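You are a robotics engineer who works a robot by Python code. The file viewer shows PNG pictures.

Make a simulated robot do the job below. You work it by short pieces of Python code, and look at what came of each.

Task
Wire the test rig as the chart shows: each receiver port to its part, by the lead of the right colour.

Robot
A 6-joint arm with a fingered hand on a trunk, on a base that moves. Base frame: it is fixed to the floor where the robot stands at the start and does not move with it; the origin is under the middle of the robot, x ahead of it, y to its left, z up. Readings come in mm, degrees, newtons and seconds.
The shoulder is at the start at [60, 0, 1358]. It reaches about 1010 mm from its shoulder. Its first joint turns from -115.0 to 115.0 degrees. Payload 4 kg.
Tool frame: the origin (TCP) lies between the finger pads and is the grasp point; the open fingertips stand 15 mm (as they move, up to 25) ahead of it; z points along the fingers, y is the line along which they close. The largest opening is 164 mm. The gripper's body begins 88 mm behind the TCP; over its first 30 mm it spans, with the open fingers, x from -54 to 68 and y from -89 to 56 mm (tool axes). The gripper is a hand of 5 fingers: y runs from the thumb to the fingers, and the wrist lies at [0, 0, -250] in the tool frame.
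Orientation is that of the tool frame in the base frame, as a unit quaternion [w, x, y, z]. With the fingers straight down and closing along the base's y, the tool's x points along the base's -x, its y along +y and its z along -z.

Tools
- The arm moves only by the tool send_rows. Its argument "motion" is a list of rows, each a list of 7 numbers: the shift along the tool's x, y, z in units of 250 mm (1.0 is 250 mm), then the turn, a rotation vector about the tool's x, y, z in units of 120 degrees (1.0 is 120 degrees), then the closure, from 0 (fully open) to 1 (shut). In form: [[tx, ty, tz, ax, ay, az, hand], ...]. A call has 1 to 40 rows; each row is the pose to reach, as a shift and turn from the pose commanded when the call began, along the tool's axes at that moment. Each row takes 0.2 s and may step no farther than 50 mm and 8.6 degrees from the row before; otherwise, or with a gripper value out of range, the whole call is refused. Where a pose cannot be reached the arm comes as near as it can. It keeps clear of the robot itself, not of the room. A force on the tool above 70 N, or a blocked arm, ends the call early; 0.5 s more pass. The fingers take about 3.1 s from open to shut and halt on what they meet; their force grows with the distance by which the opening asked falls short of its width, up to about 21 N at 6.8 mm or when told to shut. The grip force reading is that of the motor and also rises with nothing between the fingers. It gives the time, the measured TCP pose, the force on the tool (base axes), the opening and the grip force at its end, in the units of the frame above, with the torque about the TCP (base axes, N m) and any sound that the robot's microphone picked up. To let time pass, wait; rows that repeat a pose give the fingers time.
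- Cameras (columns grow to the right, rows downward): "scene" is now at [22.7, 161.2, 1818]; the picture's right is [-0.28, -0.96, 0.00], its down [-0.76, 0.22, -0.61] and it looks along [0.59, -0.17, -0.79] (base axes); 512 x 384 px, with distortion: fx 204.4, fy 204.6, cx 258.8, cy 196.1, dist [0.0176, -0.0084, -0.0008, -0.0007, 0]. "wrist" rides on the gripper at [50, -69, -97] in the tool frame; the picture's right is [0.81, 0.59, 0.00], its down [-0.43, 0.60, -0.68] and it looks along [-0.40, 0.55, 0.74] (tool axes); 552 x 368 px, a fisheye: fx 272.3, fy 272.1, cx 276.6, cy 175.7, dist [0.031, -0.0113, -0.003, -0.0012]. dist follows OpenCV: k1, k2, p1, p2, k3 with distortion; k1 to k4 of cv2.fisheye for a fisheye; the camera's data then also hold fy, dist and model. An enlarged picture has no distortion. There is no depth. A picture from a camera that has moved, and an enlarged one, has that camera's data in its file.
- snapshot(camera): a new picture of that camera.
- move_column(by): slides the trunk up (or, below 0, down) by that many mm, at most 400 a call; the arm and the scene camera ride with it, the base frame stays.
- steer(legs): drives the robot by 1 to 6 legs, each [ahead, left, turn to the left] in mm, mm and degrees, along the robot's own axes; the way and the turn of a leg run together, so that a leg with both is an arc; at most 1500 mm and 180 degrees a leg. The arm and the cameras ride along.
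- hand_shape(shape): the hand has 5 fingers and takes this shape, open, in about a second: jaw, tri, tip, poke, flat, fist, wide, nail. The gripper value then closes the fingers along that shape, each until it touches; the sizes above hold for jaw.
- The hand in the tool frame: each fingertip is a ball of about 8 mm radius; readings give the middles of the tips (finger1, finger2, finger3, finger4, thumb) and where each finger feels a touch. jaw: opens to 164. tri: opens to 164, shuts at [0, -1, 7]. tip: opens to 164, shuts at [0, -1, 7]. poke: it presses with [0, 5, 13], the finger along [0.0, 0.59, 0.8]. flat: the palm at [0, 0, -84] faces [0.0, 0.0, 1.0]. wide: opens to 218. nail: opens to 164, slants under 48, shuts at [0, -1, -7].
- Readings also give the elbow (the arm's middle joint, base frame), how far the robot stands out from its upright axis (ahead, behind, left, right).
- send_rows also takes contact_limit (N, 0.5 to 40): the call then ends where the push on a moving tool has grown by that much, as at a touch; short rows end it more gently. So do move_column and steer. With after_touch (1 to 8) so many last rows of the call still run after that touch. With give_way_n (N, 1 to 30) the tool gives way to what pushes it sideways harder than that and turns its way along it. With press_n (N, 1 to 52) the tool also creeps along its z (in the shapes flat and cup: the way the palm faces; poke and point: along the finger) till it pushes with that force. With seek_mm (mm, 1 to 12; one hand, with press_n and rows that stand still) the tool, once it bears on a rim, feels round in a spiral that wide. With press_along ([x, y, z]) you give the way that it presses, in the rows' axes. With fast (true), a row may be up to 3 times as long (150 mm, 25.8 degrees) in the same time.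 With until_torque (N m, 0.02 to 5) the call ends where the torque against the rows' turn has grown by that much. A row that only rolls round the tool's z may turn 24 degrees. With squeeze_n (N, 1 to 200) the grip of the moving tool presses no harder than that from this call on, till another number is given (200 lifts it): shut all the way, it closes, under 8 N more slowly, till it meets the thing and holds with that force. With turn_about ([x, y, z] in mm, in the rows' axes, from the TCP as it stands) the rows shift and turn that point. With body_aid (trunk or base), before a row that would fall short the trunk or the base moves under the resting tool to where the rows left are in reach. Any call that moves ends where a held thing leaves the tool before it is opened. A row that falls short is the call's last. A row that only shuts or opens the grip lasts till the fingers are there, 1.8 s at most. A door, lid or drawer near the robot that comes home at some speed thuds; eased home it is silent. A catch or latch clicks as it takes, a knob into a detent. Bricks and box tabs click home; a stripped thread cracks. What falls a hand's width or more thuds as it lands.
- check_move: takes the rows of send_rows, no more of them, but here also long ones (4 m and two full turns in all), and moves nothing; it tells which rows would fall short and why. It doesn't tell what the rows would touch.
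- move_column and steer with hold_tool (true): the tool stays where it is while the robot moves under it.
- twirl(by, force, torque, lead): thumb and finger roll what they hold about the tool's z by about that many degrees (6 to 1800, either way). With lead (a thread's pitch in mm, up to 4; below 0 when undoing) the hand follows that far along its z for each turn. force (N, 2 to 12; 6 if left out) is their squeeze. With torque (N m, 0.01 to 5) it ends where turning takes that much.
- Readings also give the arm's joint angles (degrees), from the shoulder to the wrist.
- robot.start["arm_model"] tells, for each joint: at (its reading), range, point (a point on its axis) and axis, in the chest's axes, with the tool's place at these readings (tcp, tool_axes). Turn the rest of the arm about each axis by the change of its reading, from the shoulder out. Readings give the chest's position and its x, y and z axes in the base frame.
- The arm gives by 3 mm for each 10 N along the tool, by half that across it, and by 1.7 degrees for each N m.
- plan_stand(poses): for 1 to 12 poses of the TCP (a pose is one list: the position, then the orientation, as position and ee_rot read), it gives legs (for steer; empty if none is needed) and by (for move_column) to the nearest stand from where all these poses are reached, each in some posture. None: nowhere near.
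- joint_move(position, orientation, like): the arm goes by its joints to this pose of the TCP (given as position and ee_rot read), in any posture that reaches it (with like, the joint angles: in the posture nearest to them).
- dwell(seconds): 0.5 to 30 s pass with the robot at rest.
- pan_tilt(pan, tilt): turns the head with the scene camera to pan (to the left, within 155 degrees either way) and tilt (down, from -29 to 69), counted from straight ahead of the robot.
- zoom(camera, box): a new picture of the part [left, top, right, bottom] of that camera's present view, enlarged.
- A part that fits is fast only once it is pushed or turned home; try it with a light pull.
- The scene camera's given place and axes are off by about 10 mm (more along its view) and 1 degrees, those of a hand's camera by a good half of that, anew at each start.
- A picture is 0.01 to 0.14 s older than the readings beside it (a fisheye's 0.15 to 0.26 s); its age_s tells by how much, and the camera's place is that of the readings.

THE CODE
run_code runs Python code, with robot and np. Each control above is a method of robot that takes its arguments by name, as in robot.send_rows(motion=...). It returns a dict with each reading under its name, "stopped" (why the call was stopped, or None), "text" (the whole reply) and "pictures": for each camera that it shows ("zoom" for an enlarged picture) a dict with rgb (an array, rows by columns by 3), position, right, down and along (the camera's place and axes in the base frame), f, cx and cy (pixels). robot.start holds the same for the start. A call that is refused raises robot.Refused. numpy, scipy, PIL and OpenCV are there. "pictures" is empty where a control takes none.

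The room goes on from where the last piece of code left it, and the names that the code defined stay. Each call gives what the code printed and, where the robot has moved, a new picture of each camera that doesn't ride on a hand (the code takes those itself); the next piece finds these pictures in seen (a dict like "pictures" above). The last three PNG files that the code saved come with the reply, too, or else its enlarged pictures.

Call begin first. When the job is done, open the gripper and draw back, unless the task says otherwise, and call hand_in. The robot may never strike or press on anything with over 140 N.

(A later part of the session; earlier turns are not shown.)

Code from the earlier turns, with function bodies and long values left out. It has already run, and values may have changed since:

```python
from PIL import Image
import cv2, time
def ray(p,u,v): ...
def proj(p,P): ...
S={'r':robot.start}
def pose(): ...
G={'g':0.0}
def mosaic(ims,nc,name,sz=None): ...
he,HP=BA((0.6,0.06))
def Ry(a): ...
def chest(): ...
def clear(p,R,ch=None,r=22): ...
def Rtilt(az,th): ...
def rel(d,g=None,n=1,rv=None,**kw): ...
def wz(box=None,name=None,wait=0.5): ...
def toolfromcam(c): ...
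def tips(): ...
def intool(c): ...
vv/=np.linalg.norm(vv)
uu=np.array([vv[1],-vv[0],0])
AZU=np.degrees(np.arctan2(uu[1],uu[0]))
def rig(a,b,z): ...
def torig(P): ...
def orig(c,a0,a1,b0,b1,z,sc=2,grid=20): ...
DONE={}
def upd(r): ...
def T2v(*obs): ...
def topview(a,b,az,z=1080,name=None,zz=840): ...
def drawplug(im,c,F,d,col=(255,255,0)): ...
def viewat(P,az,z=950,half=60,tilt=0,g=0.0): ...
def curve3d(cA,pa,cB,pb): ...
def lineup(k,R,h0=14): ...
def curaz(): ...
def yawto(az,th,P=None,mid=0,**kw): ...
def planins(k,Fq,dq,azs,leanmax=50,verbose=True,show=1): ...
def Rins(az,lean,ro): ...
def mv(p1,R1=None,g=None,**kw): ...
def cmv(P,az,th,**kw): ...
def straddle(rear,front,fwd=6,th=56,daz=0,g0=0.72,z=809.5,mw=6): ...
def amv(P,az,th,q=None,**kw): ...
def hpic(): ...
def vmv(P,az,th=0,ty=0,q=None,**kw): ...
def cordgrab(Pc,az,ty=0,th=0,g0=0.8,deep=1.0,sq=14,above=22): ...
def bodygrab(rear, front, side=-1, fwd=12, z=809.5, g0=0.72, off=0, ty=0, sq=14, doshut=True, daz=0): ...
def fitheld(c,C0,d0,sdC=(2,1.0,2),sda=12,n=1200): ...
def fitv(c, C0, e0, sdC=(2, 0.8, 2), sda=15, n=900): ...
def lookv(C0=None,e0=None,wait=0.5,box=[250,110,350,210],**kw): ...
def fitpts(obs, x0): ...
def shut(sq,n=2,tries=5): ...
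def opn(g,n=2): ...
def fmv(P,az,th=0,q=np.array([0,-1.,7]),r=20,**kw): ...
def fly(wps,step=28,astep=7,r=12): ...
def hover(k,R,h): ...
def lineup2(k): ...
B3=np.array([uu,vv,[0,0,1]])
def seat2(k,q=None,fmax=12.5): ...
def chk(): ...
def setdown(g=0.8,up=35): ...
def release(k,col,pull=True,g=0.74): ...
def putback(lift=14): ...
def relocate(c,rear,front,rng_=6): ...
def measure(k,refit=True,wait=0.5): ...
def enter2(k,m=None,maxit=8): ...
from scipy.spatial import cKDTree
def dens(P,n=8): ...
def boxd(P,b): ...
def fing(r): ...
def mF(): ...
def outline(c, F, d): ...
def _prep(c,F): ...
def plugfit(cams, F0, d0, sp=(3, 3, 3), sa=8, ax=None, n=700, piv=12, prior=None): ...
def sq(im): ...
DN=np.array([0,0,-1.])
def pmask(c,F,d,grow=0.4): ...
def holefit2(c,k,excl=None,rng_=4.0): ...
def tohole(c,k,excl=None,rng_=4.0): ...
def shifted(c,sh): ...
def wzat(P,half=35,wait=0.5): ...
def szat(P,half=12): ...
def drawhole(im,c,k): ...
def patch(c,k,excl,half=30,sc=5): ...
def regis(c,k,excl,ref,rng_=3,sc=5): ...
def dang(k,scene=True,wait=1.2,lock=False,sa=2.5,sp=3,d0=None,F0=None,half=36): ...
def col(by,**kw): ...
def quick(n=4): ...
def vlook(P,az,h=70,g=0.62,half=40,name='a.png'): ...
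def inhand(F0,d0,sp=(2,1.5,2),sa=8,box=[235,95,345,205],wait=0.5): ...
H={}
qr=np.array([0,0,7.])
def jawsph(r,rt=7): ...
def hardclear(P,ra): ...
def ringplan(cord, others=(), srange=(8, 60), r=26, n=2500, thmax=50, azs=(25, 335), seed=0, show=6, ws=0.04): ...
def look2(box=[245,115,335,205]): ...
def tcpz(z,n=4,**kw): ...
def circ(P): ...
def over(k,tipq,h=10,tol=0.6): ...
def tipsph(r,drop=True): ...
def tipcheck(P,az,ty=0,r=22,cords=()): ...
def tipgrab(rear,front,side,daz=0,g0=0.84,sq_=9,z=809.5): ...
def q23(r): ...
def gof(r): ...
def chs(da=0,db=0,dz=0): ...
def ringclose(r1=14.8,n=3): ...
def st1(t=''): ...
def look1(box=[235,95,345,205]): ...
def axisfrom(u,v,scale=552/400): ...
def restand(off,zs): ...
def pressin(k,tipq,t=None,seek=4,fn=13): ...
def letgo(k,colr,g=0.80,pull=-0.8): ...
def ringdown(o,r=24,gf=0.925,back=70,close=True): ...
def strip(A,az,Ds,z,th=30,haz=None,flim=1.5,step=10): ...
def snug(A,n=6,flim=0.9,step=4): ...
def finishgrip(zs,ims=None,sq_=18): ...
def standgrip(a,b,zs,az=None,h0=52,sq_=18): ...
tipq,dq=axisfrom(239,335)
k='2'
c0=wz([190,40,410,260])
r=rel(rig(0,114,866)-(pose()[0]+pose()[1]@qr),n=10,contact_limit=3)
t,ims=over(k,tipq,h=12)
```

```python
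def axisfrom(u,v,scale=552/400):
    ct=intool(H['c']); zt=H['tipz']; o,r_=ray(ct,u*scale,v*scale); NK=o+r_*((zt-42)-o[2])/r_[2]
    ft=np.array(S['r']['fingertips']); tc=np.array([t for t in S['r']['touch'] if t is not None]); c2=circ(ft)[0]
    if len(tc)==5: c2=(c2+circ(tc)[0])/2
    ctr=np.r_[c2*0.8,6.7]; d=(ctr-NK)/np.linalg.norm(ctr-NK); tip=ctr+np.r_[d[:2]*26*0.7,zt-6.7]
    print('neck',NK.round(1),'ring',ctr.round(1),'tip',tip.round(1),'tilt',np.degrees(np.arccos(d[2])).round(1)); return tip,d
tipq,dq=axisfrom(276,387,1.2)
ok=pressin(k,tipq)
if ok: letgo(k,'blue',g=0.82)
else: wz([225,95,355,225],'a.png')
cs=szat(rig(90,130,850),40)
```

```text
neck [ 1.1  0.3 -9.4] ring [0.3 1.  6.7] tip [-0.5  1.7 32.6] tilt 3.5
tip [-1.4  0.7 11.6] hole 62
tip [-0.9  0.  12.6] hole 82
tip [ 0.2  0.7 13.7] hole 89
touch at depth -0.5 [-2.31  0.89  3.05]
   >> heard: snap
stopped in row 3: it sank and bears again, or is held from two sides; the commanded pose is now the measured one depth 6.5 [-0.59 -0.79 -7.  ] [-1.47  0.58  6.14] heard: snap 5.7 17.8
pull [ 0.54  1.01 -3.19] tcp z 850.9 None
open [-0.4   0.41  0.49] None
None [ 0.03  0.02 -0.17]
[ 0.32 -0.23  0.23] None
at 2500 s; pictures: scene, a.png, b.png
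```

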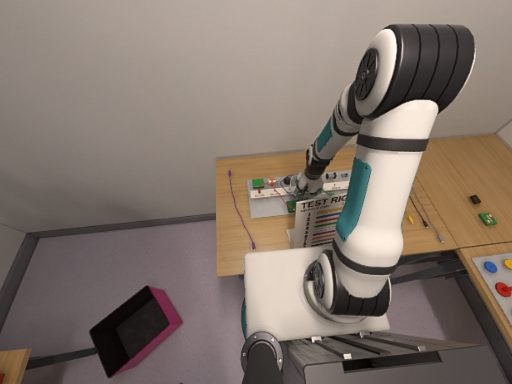

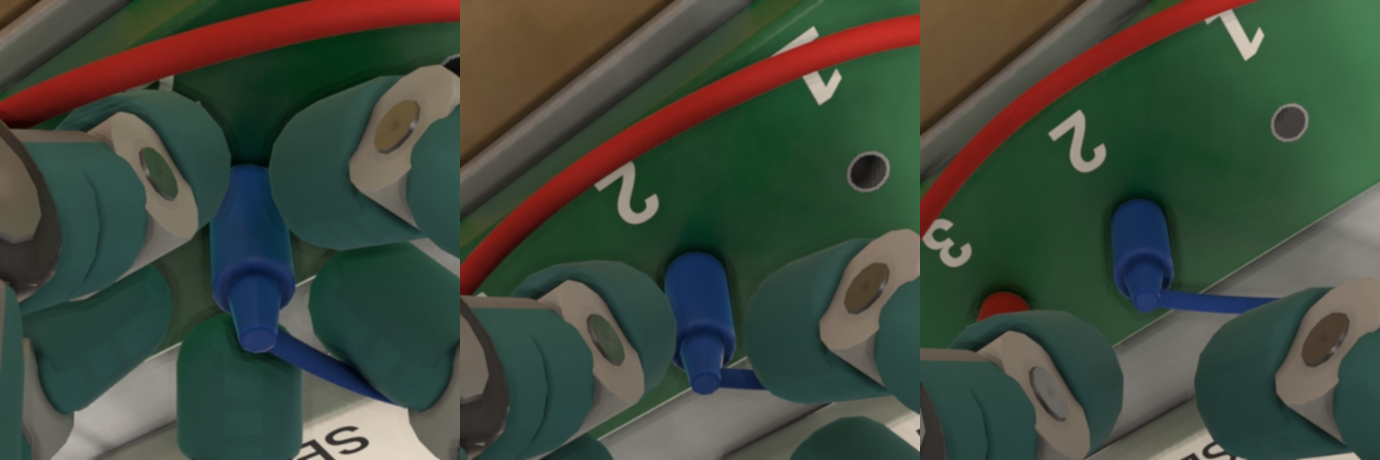

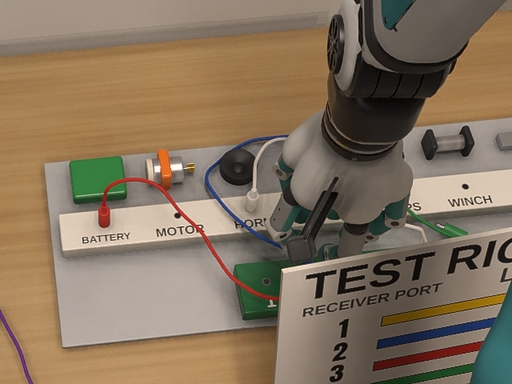

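```python
rel([0,0,90]+uu*30,n=6); print(mF(), S['heard'], DONE)
Pw=rig(110,-20,830)
cB=viewat(Pw,185,z=1020,half=125,tilt=0)
cA=viewat(Pw,290,z=1020,half=125,tilt=0)
mosaic([cA['rgb'],cB['rgb']],2,'a.png'); print(torig(cA['position']),torig(cB['position']))
```

```text
[ 0.21  0.11 -0.11] None {'5': 'white', 'BATTERY': 'red', '3': 'red', 'HORN': 'white', 'SERVO': 'blue', '2': 'blue'}
[  76.07 -176.75 1116.5 ] [ -33.14   55.88 1120.53]
at 2509 s; pictures: scene, a.png
```

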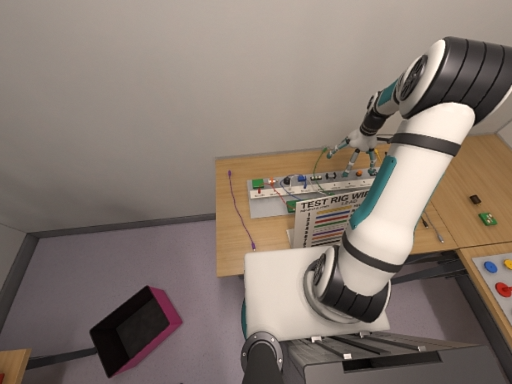

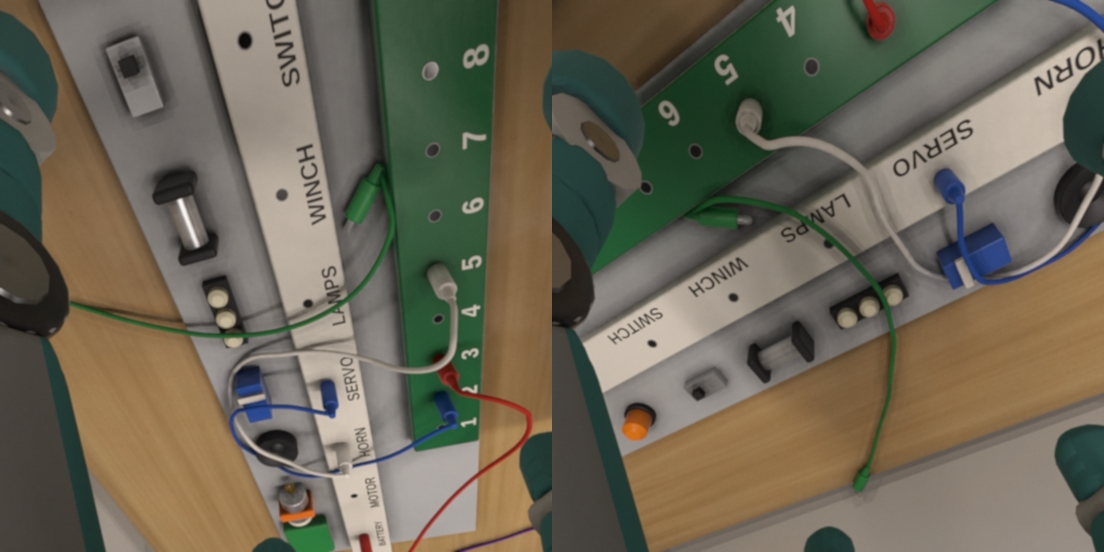

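```python
gb=[(137,215),(155,204),(180,201),(210,206),(240,215),(270,230),(295,252),(320,280),(337,310),(341,345),(338,385),(328,425),(316,465)]
GRc=curve3d(cA,[(384,172),(389,200),(389,232),(378,265),(355,293),(325,313),(290,327),(250,334),(210,334),(170,329),(130,320),(80,306)],cB,gb); print(GRc.round(1))
print(T2v((cA,382,166),(cB,136,215)),T2v((cA,347,226),(cB,199,219)))
wb=[(196,135),(215,145),(245,141),(280,150),(310,172),(328,205),(345,240),(370,268),(400,281),(440,279),(480,262),(520,225)]
WHc=curve3d(cA,[(453,305),(452,345),(440,368),(410,372),(370,362),(330,353),(290,352),(255,357),(235,375),(230,400)],cB,wb); print(WHc.round(1))
```

```text
[[ 27.2 -68.3 819.8   1.5]
 [ 26.5 -56.7 831.4   0. ]
 [ 29.1 -39.9 836.6   0.1]
 [ 38.4 -23.2 841.8   0.1]
 [ 54.7  -7.6 841.6   0. ]
 [ 75.8   3.7 838.6   0.1]
 [101.3  10.  835.7   0. ]
 [131.1  12.6 828.5   0.1]
 [161.2   9.8 820.1   0.1]
 [189.9   0.3 815.1   0.1]
 [217.3 -12.8 810.3   0.1]
 [249.8 -31.9 806.1   0.2]]
(array([ 27.55, -70.46, 815.96]), array([1.7, 1.7])) (array([ 51.85, -38.66, 811.64]), array([1.4, 1.4]))
[[  3.    0.7 868.1   1. ]
 [  9.2  12.6 889.3   0.1]
 [ 16.7  26.5 891.3   0. ]
 [ 32.   35.4 879.3   0.1]
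 [ 53.2  39.4 856.1   0.1]
 [ 78.3  38.9 837.    0.1]
 [107.1  38.1 826.    0. ]
 [135.6  42.9 815.5   0.1]
 [156.   55.4 816.1   0.1]
 [166.9  76.6 820.5   0. ]]
at 2509 s; pictures: none, as the robot has not moved
```

```python
print(torig(chest()[0]))
spots={'railfront-325':((47,-325,823),(-25,0,25)),'railfront-270':((47,-270,823),(-25,0,25)),'railend':((78,-360,823),(65,80,95)),'recvend':((0,-189,823),(65,80,95,110))}
for nm,(P,azs) in spots.items():
    for az in azs:
        row=[]
        for db in (0,-150,-270):
            cs_=[clear(rig(*P)+[0,0,h]-Rtilt(AZU+az,th)@q23(15),Rtilt(AZU+az,th),chs(0,db,0),21) for th,h in ((0,60),(12,55),(25,50),(37,45),(50,40),(50,0))]
            if any(c is None for c in cs_): row.append(None); continue
            row.append((min(c['m'] for c in cs_),min(c['chart'] for c in cs_),int(max(abs(np.diff([c['q'][5] for c in cs_])))),int(min(c['q'][4] for c in cs_))))
        print(nm,az,row)
```

```text
[-451.81  174.28 1249.3 ]
railfront-325 -25 [(15.1, -26.0, 66, 17), (4.7, -23.0, 98, 7), (-12.5, -23.0, 171, 11)]
railfront-325 0 [(30.3, 40.0, 29, 31), (29.6, 52.0, 53, 19), (18.3, 57.0, 89, 14)]
railfront-325 25 [(20.5, 71.0, 19, 46), (30.3, 98.0, 31, 30), (28.5, 105.0, 47, 20)]
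railfront-270 -25 [(11.8, -45.0, 72, 12), (-3.0, -45.0, 138, 8), (-10.8, -45.0, 167, 8)]
railfront-270 0 [(36.4, -4.0, 35, 26), (24.9, 3.0, 68, 16), (12.9, 3.0, 108, 11)]
railfront-270 25 [(24.9, 41.0, 23, 39), (32.1, 54.0, 37, 25), (22.4, 58.0, 57, 17)]
railend 65 [None, (-0.3, 109.0, 16, 41), (13.8, 158.0, 22, 33)]
railend 80 [None, None, (4.0, 156.0, 19, 32)]
railend 95 [None, None, (-5.8, 126.0, 15, 32)]
recvend 65 [(5.6, 24.0, 20, 32), (20.3, 26.0, 31, 23), (20.9, 26.0, 44, 18)]
recvend 80 [(-4.1, 13.0, 16, 32), (13.2, 39.0, 26, 22), (21.5, 39.0, 38, 18)]
recvend 95 [(-13.3, -1.0, 12, 31), (6.2, 51.0, 21, 22), (16.8, 51.0, 30, 18)]
recvend 110 [(-23.0, -9.0, 8, 31), (-0.1, 48.0, 16, 22), (10.7, 48.0, 24, 18)]
at 2509 s; pictures: none, as the robot has not moved
```

```python
opn(0.6); yawto(210,0,rig(130,0,1060))
r=upd(robot.steer(legs=[[0,-170,1.0]])); print(r['stopped'],torig(chest()[0]),chest()[1],torig(pose()[0]),S['heard'])
upd(robot.pan_tilt(pan=-20,tilt=60))
Pw=rig(40,-380,810)
c=topview(40,-380,215,z=1120)
Image.fromarray(orig(c,-200,340,-620,-120,810,1.3,40)).save('a.png'); cs=szat(rig(60,-330,820),70)
```

```text
None [-455.27    5.84 1248.7 ] 12.1 [ 129.83 -157.67 1060.5 ] None
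at 2521 s; pictures: scene, a.png, b.png
```

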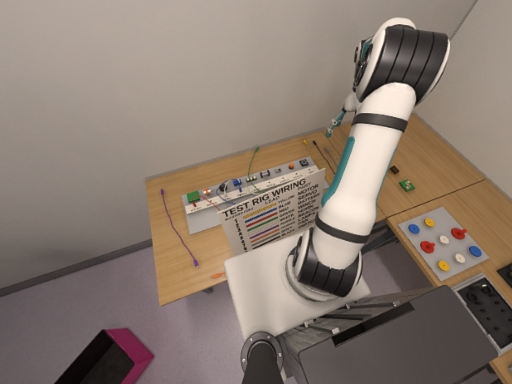

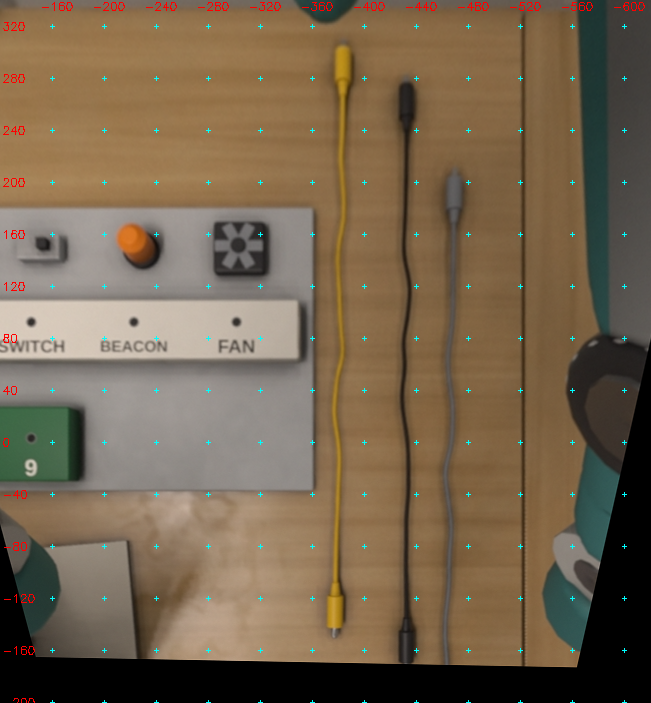

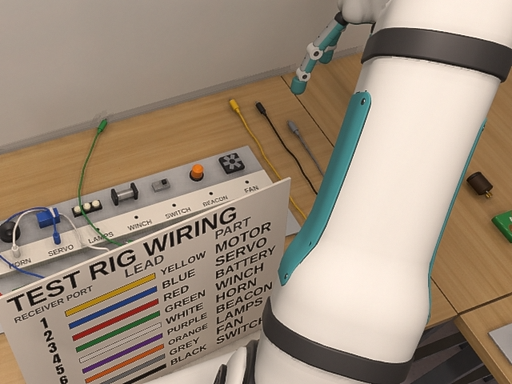

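```python
Pt=rig(42,-20,834); opn(0.6); vmv(rig(60,-60,1040),210,0,0,qr); vmv(Pt+[0,0,100],210,0,0,qr)
c=wz([160,0,420,260])
for k_ in ('6','7','8','5','4','WINCH','LAMPS'):
    u=proj(c,HP[k_])
    if 20<u[0]<530 and 20<u[1]<530: sh,s=tohole(c,k_,None,5); print(k_,(B3@sh).round(1),round(s))
im=c['rgb'].copy()
for w in GRc[:8]: cv2.circle(im,tuple(proj(c,rig(*w[:3])).astype(int).tolist()),3,(255,0,0),1)
Image.fromarray(im).save('a.png')
for az in (200,210,220):
  for r_ in (20,24):
    R=B3@Rtilt(AZU+az,0); h=jawsph(r_); m_=[]
    for dz in (0,6,12,20,30):
        P=h[:,:3]@R.T+torig(Pt)+[0,0,dz]-R@[0,0,6.5]; m_.append([(cKDTree(dens(c_)).query(P)[0]-h[:,3]-2.25).min() for c_ in (GRc[:,:3],WHc[:,:3])]+[hardclear(P,h[:,3])])
    print(az,r_,np.min(m_,0).round(1))
```

```text
6 [-1.7  1.  -0.5] 73
7 [-1.7  0.9 -0.6] 70
8 [-1.7  0.7 -0.7] 65
5 [0.4 0.2 0.1] 26
4 [-1.6  1.  -0.1] 70
WINCH [4.1 2.7 1.8] 24
LAMPS [-1.4  1.3 -0.8] 85
200 20 [-4.5 -9.1  1. ]
200 24 [ -2.8 -10.7   1. ]
210 20 [ -1.6 -12.3   1. ]
210 24 [  0.8 -11.2  -0.6]
220 20 [-3.4 -9.4 -1.1]
220 24 [ -1.7 -10.3  -4.5]
at 2529 s; pictures: scene, a.png
```

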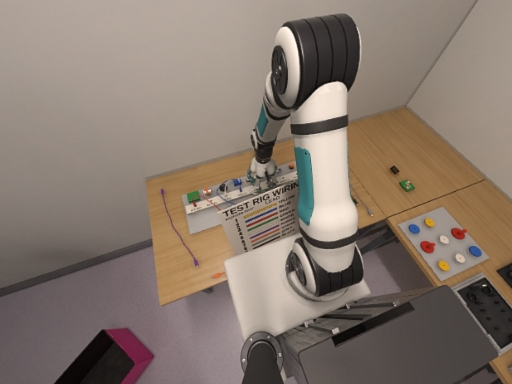

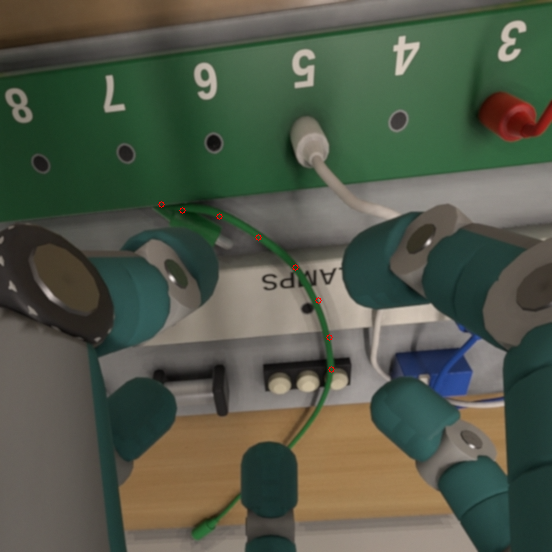

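```python
Pt=rig(43,-22,833.8); opn(gof(24)); vmv(Pt+[0,0,45],210,0,0,qr); c0=wz([215,65,375,225]); p,R=toolfromcam(c0); e=Pt-(p+R@qr); print(B3@e)
r=rel(e,n=12,contact_limit=3); print(r['stopped'],mF(),S['r'].get('touch'),torig(tips()).round(0)); c1=wz([215,65,375,225],wait=0)
upd(robot.send_rows(motion=[[0,0,0,0,0,0,float(g)] for g in (0.87,0.93,0.965)],squeeze_n=3)); G['g']=0.965; st1(); c2=wz([215,65,375,225])
r=rel([0,0,25],n=5)
if r['stopped']: rel([0,0,25],n=5)
st1(); print(mF(),S['heard']); c3=wz([190,40,410,260]); mosaic([c0['rgb'],c1['rgb'],c2['rgb'],c3['rgb']],4,'a.png',(410,410))
```

```text
[  1.05  -1.42 -46.75]
stopped in row 9: the force on the tool changed by as much as was asked; the commanded pose now lies on the row's line, as far along as the tool got [0.41 1.07 1.99] None [[ 26.  -6. 854.]
 [ 55.   1. 853.]
 [ 70. -25. 852.]
 [ 50. -45. 852.]
 [ 23. -35. 854.]]
 None 8.0 0.0 None [[5.9, 8.5, 5.6], [-0.2, -11.6, 6.3]]
 None 5.4 0.0 None [[6.2, 10.2, 7.2], [-0.3, -11.6, 6.6]]
[-0.16  0.19  0.  ] None
at 2540 s; pictures: scene, a.png
```

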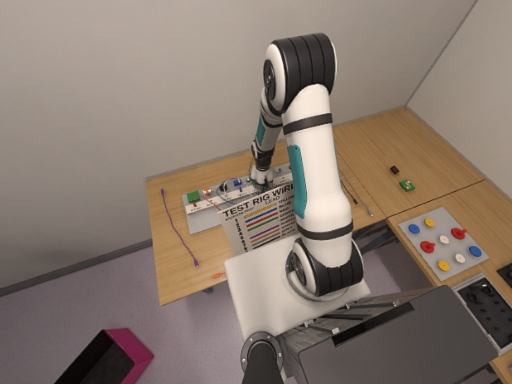

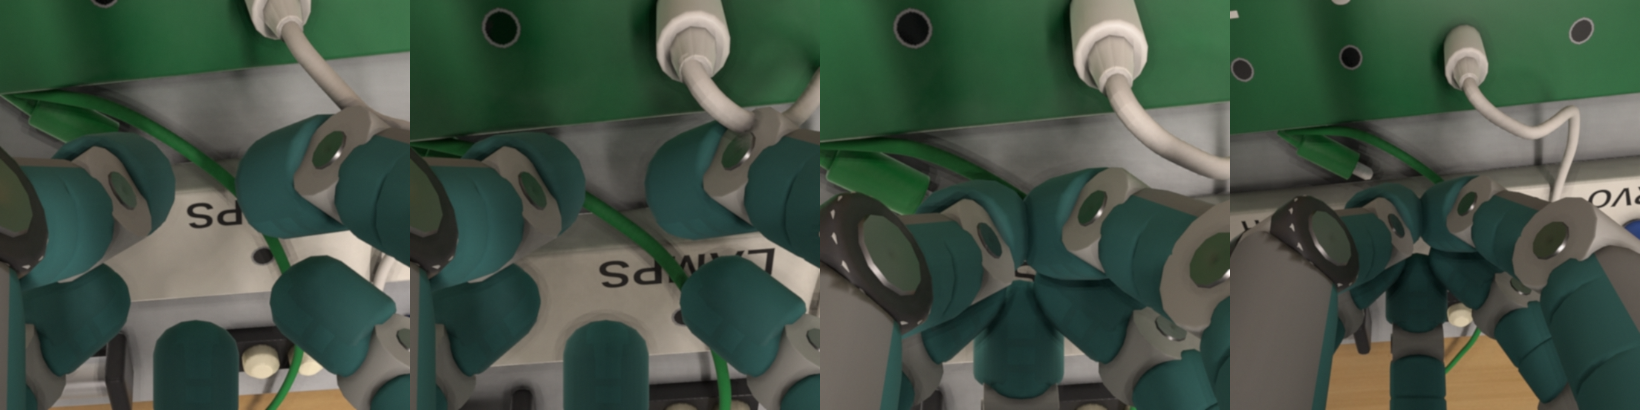

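```python
rel([0,0,45],n=4)
def cageplan(cord,others=(),srange=(20,90),n=2500,thmax=25,azs=(25,335),seed=0,show=5,rr=(17,27)):
    C=dens(cord,14); sl=np.r_[0,np.cumsum(np.linalg.norm(np.diff(C,axis=0),axis=1))]; T=cKDTree(C); TO=cKDTree(np.vstack([dens(o,10) for o in others])); rg=np.random.default_rng(seed)
    at=lambda s: np.array([np.interp(s,sl,C[:,i]) for i in range(3)])
    def ev(x):
        s,az,th,ty,dep,ox,oy,r=x; R=B3@Rtilt(AZU+az,th)@Ry(ty); P0=at(s)+R@[ox,oy,dep]; p=P0-R@[0,0,6.5]; cc=[];hh=[];oo=[]
        mg=min(-(R.T@(at(s+e)-P0))[2] for e in (-11,11))
        for rr_,bk in ((r,0),(r,5),(r,10),(r,16),(r,25),(r,40),(r,60),(11,0)):
            h=jawsph(rr_); P=h[:,:3]@R.T+p-R[:,2]*bk; ra=h[:,3]
            if rr_==r: cc.append((T.query(P)[0]-ra-2.25).min())
            if bk<12: hh.append(hardclear(P,ra))
            oo.append((TO.query(P)[0]-ra-2.25).min())
        return (min(min(cc)+1,min(hh)+1,min(oo),(mg-6.5)*1.3,6)-0.01*np.hypot(th,ty),s,az,th,ty,mg,min(cc),min(hh),min(oo),*P0,r,dep,ox,oy)
    lo=np.array([srange[0],azs[0],-thmax,-thmax,6,-5,-5,rr[0]]); hi=np.array([srange[1],azs[1],thmax,thmax,14,5,5,rr[1]]); res=[]
    for o in sorted((ev(rg.uniform(lo,hi)) for i in range(n)),key=lambda o:-o[0])[:10]:
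        for it in range(130):
            o2=ev(np.clip(np.array([*o[1:5],o[13],o[14],o[15],o[12]])+rg.normal(size=8)*[3,4,3,3,1,1,1,1.5]*rg.uniform(0.3,1),lo,hi))
            if o2[0]>o[0]: o=o2
        R=Rtilt(AZU+o[2],o[3])@Ry(o[4]); cl=clear(rig(*o[9:12])-R@qr,R,r=o[12])
        if cl and cl['m']>6 and cl['chart']>25 and cl['wall']>12: res.append((*o[:13],cl['m'],cl['chart']))
    res.sort(key=lambda o:-o[0]); print('score s az th ty | margin cord hard other | point | r m chart'); print(np.round(res[:show],1)); return res
plugG=np.array([[27.5,-70.5,819],[52,-38.7,815]])
res=cageplan(GRc[:,:3],[np.vstack([[0,0,850],WHc[:,:3]]),plugG],srange=(25,230))
```

```text
score s az th ty | margin cord hard other | point | r m chart
[[  1.5  58.   69.9  12.9 -21.4   8.4   0.7   1.4   7.7  33.2 -20.4 834.3  17.8  34.9 105. ]
 [  1.1  63.7  25.    0.5  -0.6   7.7   0.1   0.6   2.3  52.1 -18.8 833.7  22.2  23.1 100. ]
 [  1.1  52.1 223.8   7.7  14.8   7.8   0.4   0.3   1.9  30.6 -24.  831.8  18.2  41.3 100. ]
 [  0.6  47.9 222.3  -0.4  17.3   7.1   1.    0.1   2.4  27.2 -26.  833.3  24.8  39.2  88. ]
 [  0.1  52.2 300.3 -13.4  -0.1   6.9  -0.7  -0.7   3.   32.8 -21.9 833.8  21.6  22.8 101. ]]
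at 2541 s; pictures: scene
```

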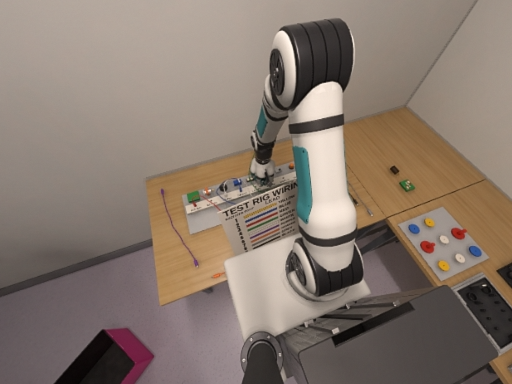

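```python
def cagedown(o,sh=np.zeros(3),back=55,gf=0.96):
    s,az,th,ty=o[1:5]; r=o[12]; Pt=rig(*o[9:12])-sh; R=Rtilt(AZU+az,th)@Ry(ty); q=np.array([0,0,6.5]); z=R[:,2]
    opn(gof(r)); top=Pt-z*back
    if abs(curaz()-az%360)>50: yawto(az,0,np.r_[top[:2],max(top[2]+50,pose()[0][2])])
    mv(top-R@q,R); rel(z*(back-22),n=5); c0=wz([215,65,375,225]); p,R_=toolfromcam(c0); e=Pt-(p+R_@q); print('rest',B3@(e-22*z))
    r_=rel(e,n=11,contact_limit=3); c1=wz([215,65,375,225]); miss=(Pt-pose()[0]-pose()[1]@q)@z; print(r_['stopped'],round(miss,1),S['r'].get('touch'),mF())
    ims=[c0['rgb'],c1['rgb']]
    if miss<4:
        upd(robot.send_rows(motion=[[0,0,0,0,0,0,float(g)] for g in np.linspace(G['g'],gf,4)[1:]],squeeze_n=3)); G['g']=gf; ims.append(wz([215,65,375,225])['rgb']); st1('closed')
        r_=rel([0,0,22],n=5)
        if r_['stopped']: rel([0,0,22],n=5)
        st1(); print(mF(),S['heard']); ims.append(wz([190,40,410,260])['rgb'])
    mosaic(ims,len(ims),'a.png',(410,410))
SH=B3.T@np.array([-1.6,1.0,-0.4]); cagedown(res[2],SH)
```

```text
rest [-0.63 -1.12  0.16]
None -0.6 [[42.4, -10.4, -3.9], None, [-17.7, 23.0, 7.5], None, None] [ 0.2  -0.12  1.51]
closed None 14.0 2.6 None [[9.4, 10.9, 6.2], [0.3, -14.0, 5.7]]
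 None 13.9 2.7 None [[9.4, 10.9, 6.2], [0.8, -13.1, 5.8]]
[ 0.16  0.07 -0.09] None
at 2553 s; pictures: scene, a.png
```

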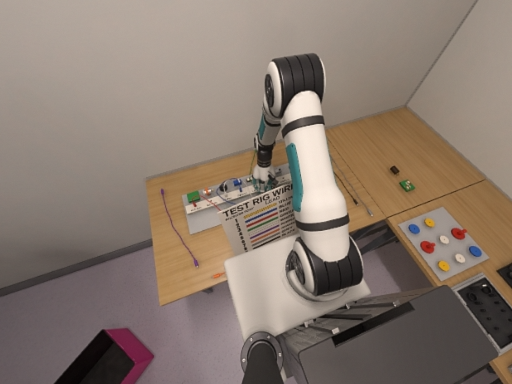

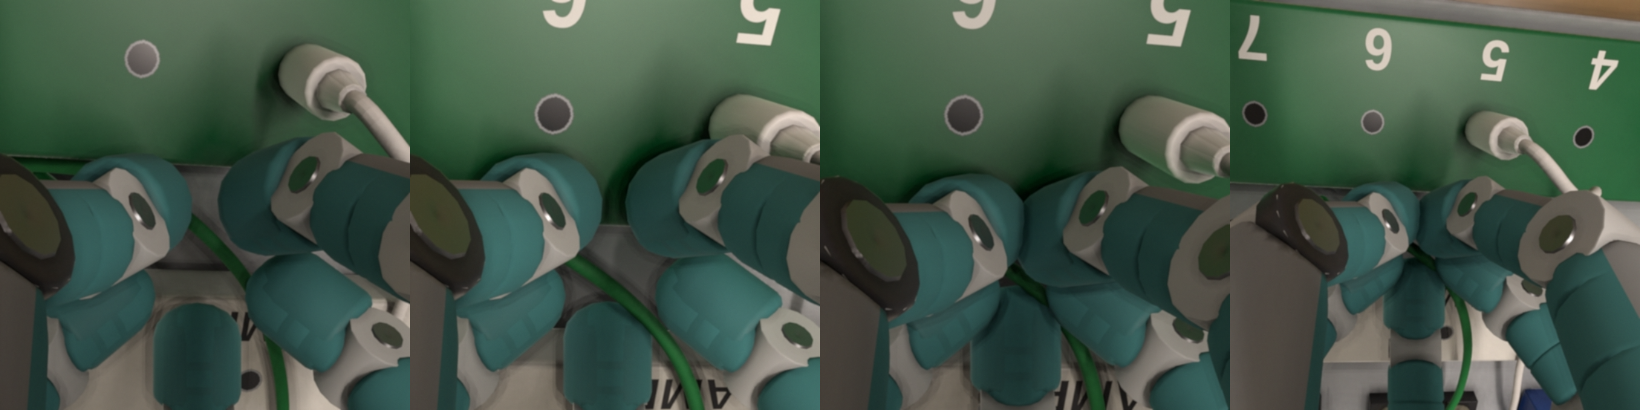

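```python
P=pose()[0]+pose()[1]@qr; r=vmv(P+[0,0,45]-vv*15+uu*8,224,4,8,qr,step=6); st1(); c1=wz([170,20,410,260])
r=vmv(rig(50,-60,965),224,0,0,qr,step=8); st1(); upd(robot.dwell(seconds=2)); c2=wz([170,20,410,260]); print(mF(),S['heard'])
mosaic([c1['rgb'],c2['rgb']],2,'a.png'); cs=szat(rig(80,-50,900),40)
```

```text
None 13.9 3.2 None [[9.0, 10.3, 6.4], [0.8, -13.1, 5.8]]
 None 13.9 3.3 None [[9.0, 10.3, 6.4], [0.8, -13.1, 5.8]]
[-0.04 -0.22 -0.37] None
at 2562 s; pictures: scene, a.png, b.png
```

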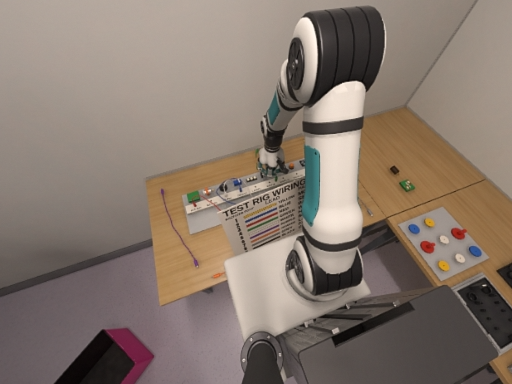

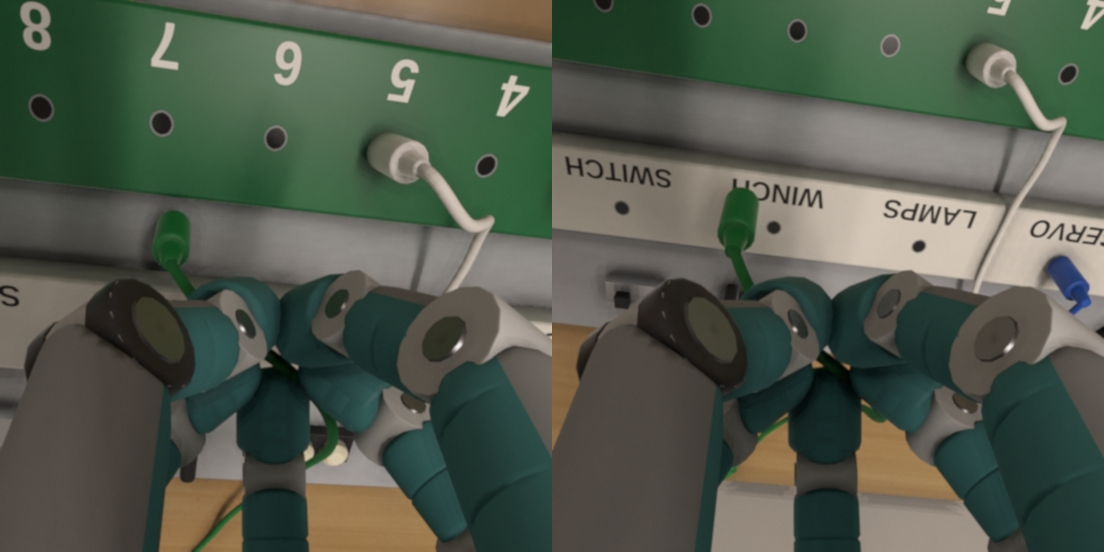

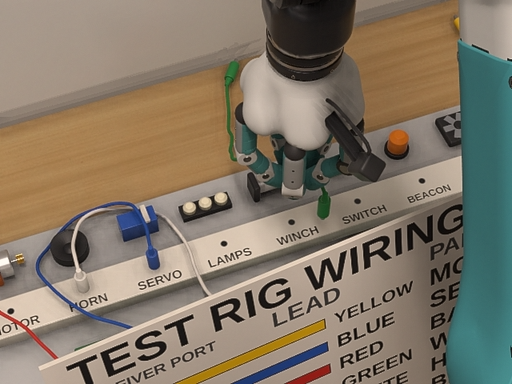

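```python
def plugw(c,uvs,P0):  # helper: crude position of a hanging plug from one picture and its known length
    F,d=fitpts([(c,*u) for u in uvs],np.r_[P0,0.5,1.5]); return F
for az,(a,b) in ((190,(60,-130)),(140,(65,-200)),(90,(60,-265)),(40,(45,-315)),(-8,(30,-335))):
    r=vmv(rig(a,b,965),az,0,0,qr,step=12,astep=5)
    if r['stopped']: break
st1(); upd(robot.dwell(seconds=3)); c=wz([170,20,410,260],'a.png'); cs=szat(rig(90,-290,860),45); print(torig(c['position']))
```

```text
None 13.7 3.2 None [[7.6, 9.7, 6.2], [0.8, -13.1, 5.8]]
[  99.77 -388.94 1069.96]
at 2580 s; pictures: scene, a.png, b.png
```

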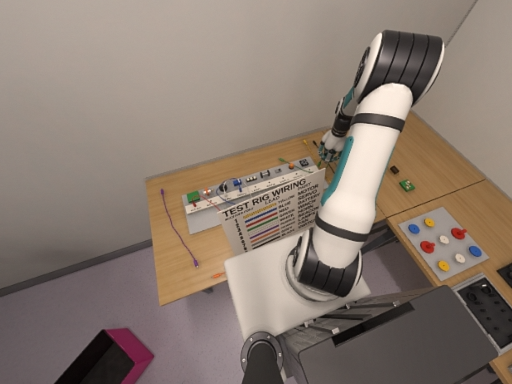

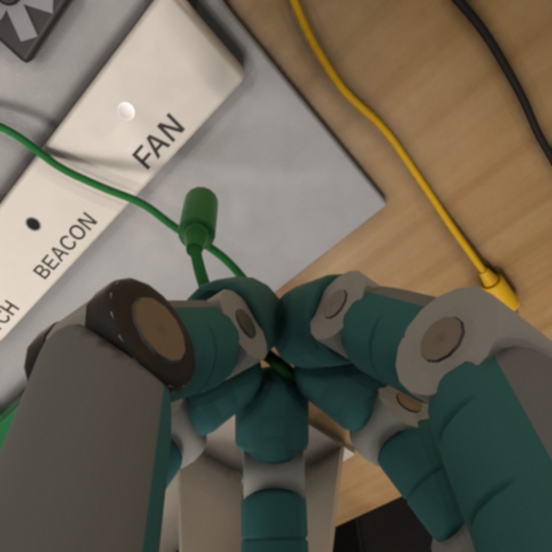

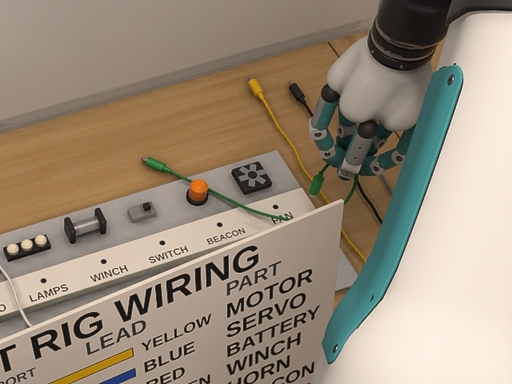

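```python
F,d=fitpts([(c,194,250,-33),(c,197,232,-24),(c,201,198,0),(cs,319,176,-24),(cs,314,191,0)],np.r_[rig(60,-320,885),0.5,1.5])
F,d,inl=plugfit([c,cs],F,DN,sp=(3,3,3),sa=3); tip=F+9*d; print(torig(tip),inl,torig(pose()[0]))
e=rig(93,-322,826)-SH-tip; rel([e[0],e[1],0],n=6); upd(robot.dwell(seconds=2)); rel([0,0,e[2]+1],n=10); upd(robot.dwell(seconds=1))
u=-(uu*np.cos(np.radians(20))+vv*np.sin(np.radians(20))); ims=[]
for dh,dz in ((10,-5),(18,-16),(16,-24),(12,-25)):
    rel(u*dh+[0,0,dz],n=6); ims.append(wz([170,0,410,240])['rgb']); print(torig(pose()[0]))
st1(); mosaic(ims,4,'a.png',(410,410))
```

```text
front [  53.21 -322.39  889.72] centre [  52.68 -321.78  901.69] tip [  53.61 -322.85  880.74] neck [  51.74 -320.7   922.64] az -49.056378730631344 pitch 86.10718678096515 res 0.41
[  52.39 -321.32  880.71] 53 [  27.95 -335.39  969.9 ]
[  63.93 -338.66  910.3 ]
[  45.51 -345.23  895.4 ]
[  29.11 -351.04  872.5 ]
[  19.09 -352.25  845.9 ]
 None 13.7 3.2 None [[7.6, 9.7, 6.2], [0.8, -13.1, 5.8]]
at 2596 s; pictures: scene, a.png
```

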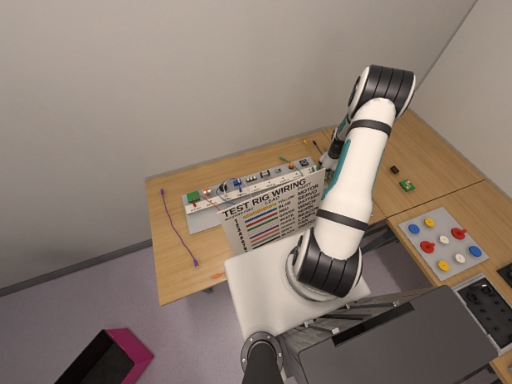

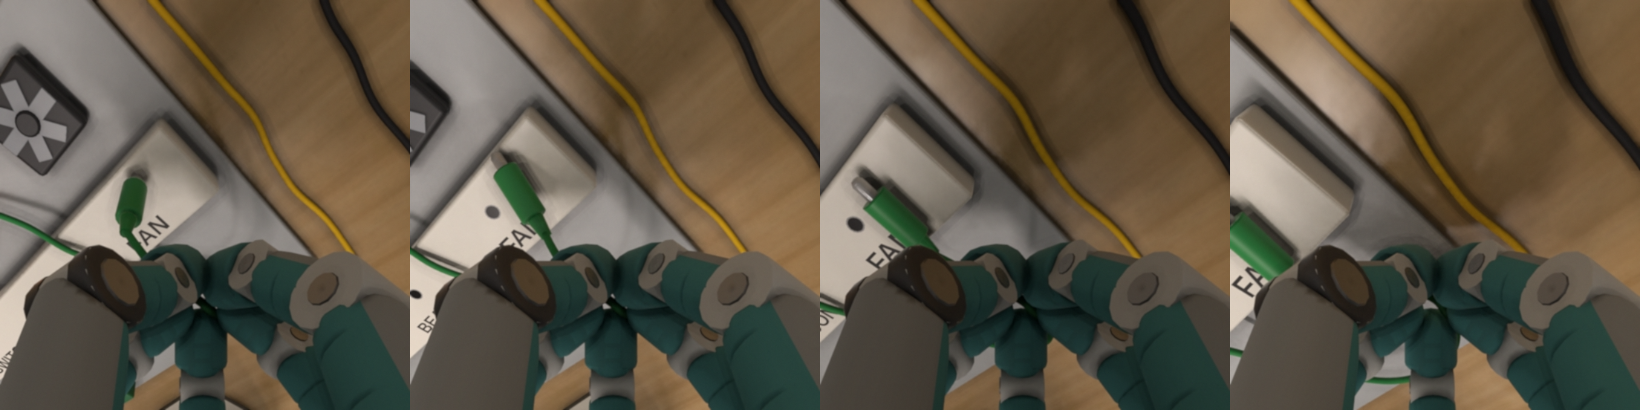

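```python
c=wz([130,70,270,210]); rr_,ff_=None,None
Fe,de,inl=plugfit([c],rig(86,-323,832)-SH,B3.T@np.array([0.95,0.3,0]),sp=(5,5,0.6),sa=9,n=1500); print('front',torig(Fe+SH),'rear',torig(Fe-24*de+SH),B3@de,inl)
Image.fromarray(drawplug(c['rgb'].copy(),c,Fe,de)).save('a.png')
```

```text
front [  85.22 -317.73  828.8 ] rear [  61.47 -319.98  831.49] [ 0.99  0.09 -0.11] 14
at 2597 s; pictures: scene, a.png
```

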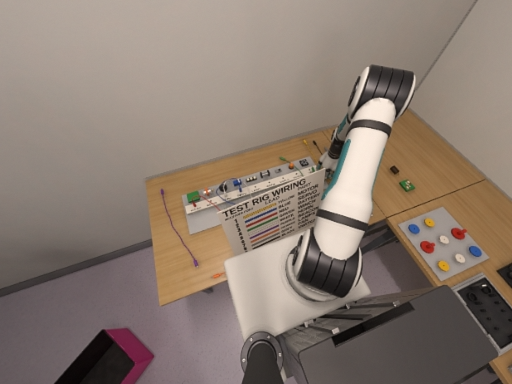

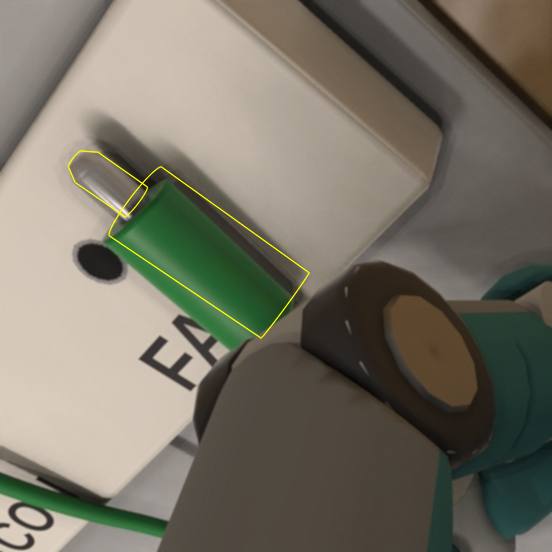

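```python
rel([0,0,-14]+uu*1.0,n=5); opn(0.88); opn(0.76); rel([0,0,30],n=5); rel([0,0,45],n=4); print(mF())
c=vlook(rig(60,-322,835),-8,h=75,g=0.5,half=45); Image.fromarray(np.hstack([c['rgb'],orig(c,10,110,-370,-270,832,5.52,10)[:552,:552]])).save('a.png')
```

```text
[ 0.41  0.08 -0.47]
at 2606 s; pictures: scene, a.png
```

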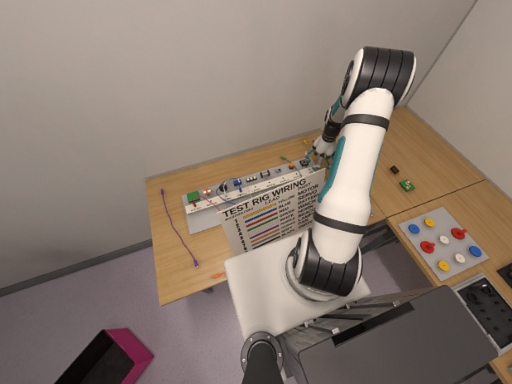

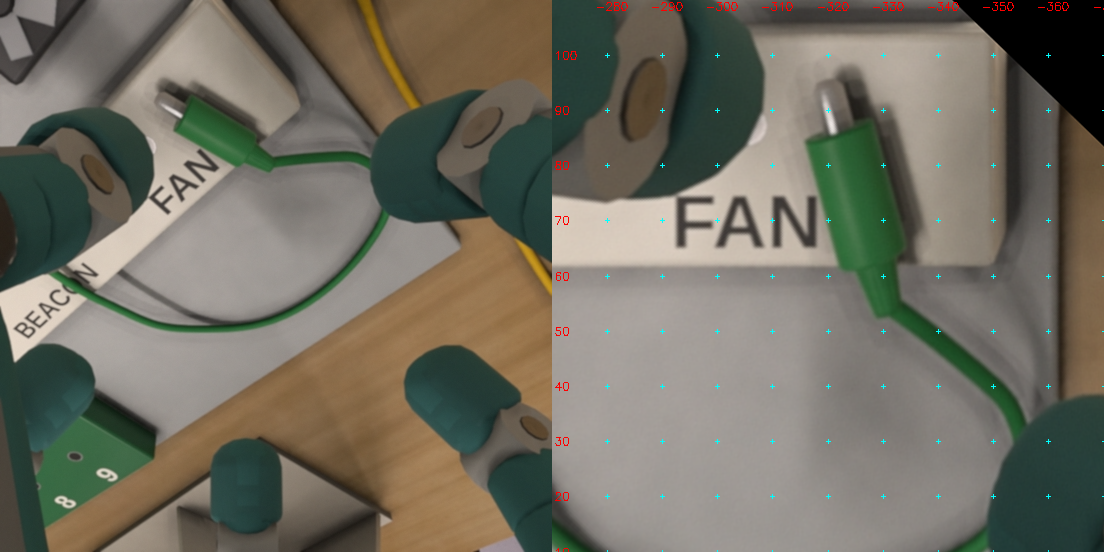

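```python
def ledge(Pe,az,th=50,r=20,back=None):
    # Pe: place (reported frame) for the midpoint of fingertips 2 and 3
    Re=Rtilt(AZU+az,th); q=q23(r); cl=clear(Pe-Re@q,Re,r=r); print(cl); assert cl['m']>3 and cl['chart']>15 and cl['wall']>8
    opn(gof(r)); 
    if abs(curaz()-az%360)>60 and abs(curaz()-az%360)<300: yawto(az,0,Pe+[0,0,110])
    mv(Pe+[0,0,75]-Rtilt(AZU+az,th/2)@q,Rtilt(AZU+az,th/2),astep=5); mv(Pe+[0,0,55]-Re@q,Re,astep=5); mv(Pe+[0,0,24]-Re@q,Re)
    c0=wz([225,100,365,240]); p,R=toolfromcam(c0); e=Pe-(p+R@q); print('rest',B3@e); H['c0']=c0; H['e']=e
    im=c0['rgb'].copy(); cv2.circle(im,tuple(proj(c0,Pe+[0,0,8.5]).astype(int).tolist()),5,(255,0,0),1); return im
def ledgedown(e,back,n=3):
    rel([e[0],e[1],0],n=2); zt=pose()[0][2]+e[2]
    for i in range(n):
        r=tcpz(zt,max(2,int((pose()[0][2]-zt)/2)),contact_limit=2.5); f=mF(); print(r['stopped'] is not None,round(pose()[0][2]-zt,1),f,S['r'].get('touch'))
        if pose()[0][2]-zt<1.5 and np.linalg.norm(f)<2: break
        if S['r'].get('touch'): rel(back*2.5,n=2)
    return wz([225,100,365,240],wait=0)['rgb']
Pe=rig(45.3,-337.9,819.5); im0=ledge(Pe,30,50); Image.fromarray(im0).save('a.png')
```

```text
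{'q': array([57., 66., 93., 76., 52., 27.]), 'm': 28.8, 'chart': 129.0, 'wall': 280.0, 'table': 11.3}
rest [ -2.06  -1.47 -24.29]
at 2613 s; pictures: scene, a.png
```

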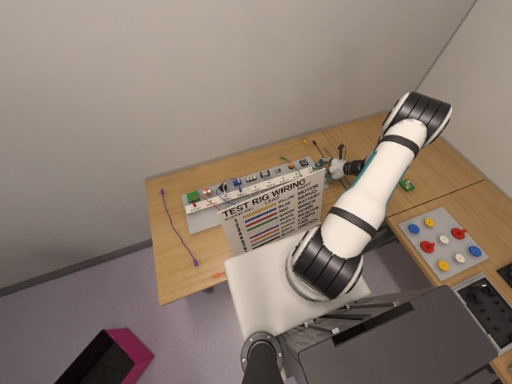

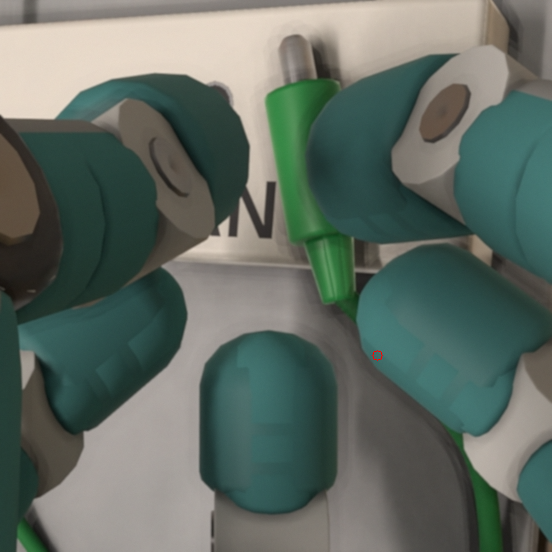

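```python
im1=ledgedown(H['e'],-uu); Image.fromarray(im1).save('a.png'); print(torig(tips()).round(0))
```

```text
False -0.5 [-0.2   0.23  0.11] None
[[  66. -351.  836.]
 [  48. -352.  819.]
 [  37. -331.  819.]
 [  46. -317.  837.]
 [  64. -329.  848.]]
at 2618 s; pictures: scene, a.png
```

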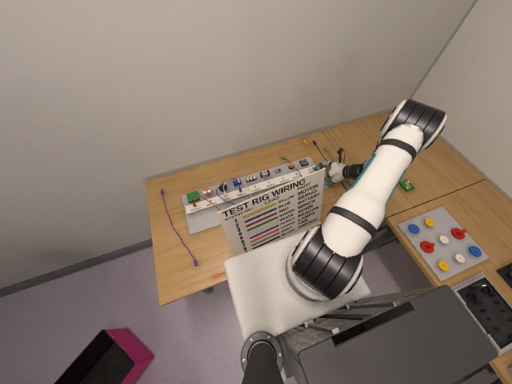

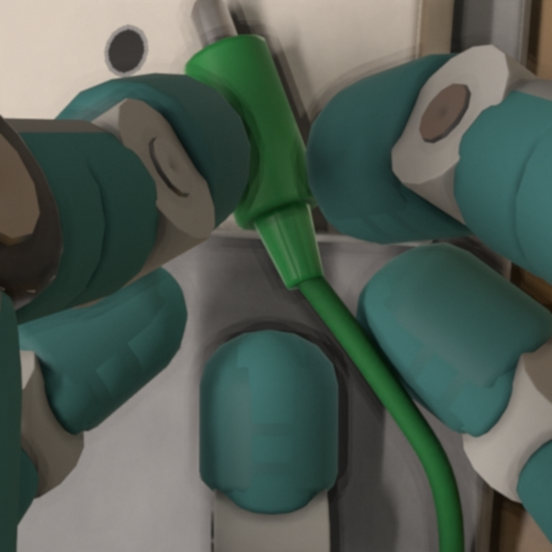

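```python
def ringlift(az):
    ims=[]; R=pose()[1]; r0=90-83*G['g']; upd(robot.send_rows(motion=[[0,0,0,0,0,0,G['g']]],squeeze_n=3))
    rel(R@(q23(r0)-q23(13.5))+[0,0,1.0],g=gof(13.5),n=3); upd(robot.dwell(seconds=0.5)); st1('closed'); ims.append(wz([235,95,345,205],wait=0)['rgb'])
    zt=pose()[0][2]+14
    for tr in range(3):
        if not tcpz(zt,5)['stopped']: break
    st1('lifted'); ims.append(wz([235,95,345,205])['rgb']); zt+=30
    for tr in range(3):
        if not tcpz(zt,6)['stopped']: break
    P=pose()[0]+pose()[1]@qr; vmv(P+[0,0,12],az,25,0,qr,astep=4); vmv(P+[0,0,18],az,0,0,qr,astep=4); st1('upright'); ims.append(wz([235,95,345,205])['rgb'])
    mosaic(ims,3,'a.png',(420,420))
ringlift(30)
```

```text
closed None 15.5 2.6 [[8.5, -5.6, 12.9], None, None, None, [2.7, -13.0, 12.6]] [[8.2, 11.4, 5.7], [-0.1, -15.2, 5.7]]
lifted None 12.4 0.0 None [[8.1, 11.4, 5.7], [0.2, -14.5, 7.2]]
upright None 12.4 0.0 None [[9.9, 11.9, 5.6], [0.6, -15.1, 6.6]]
at 2628 s; pictures: scene, a.png
```

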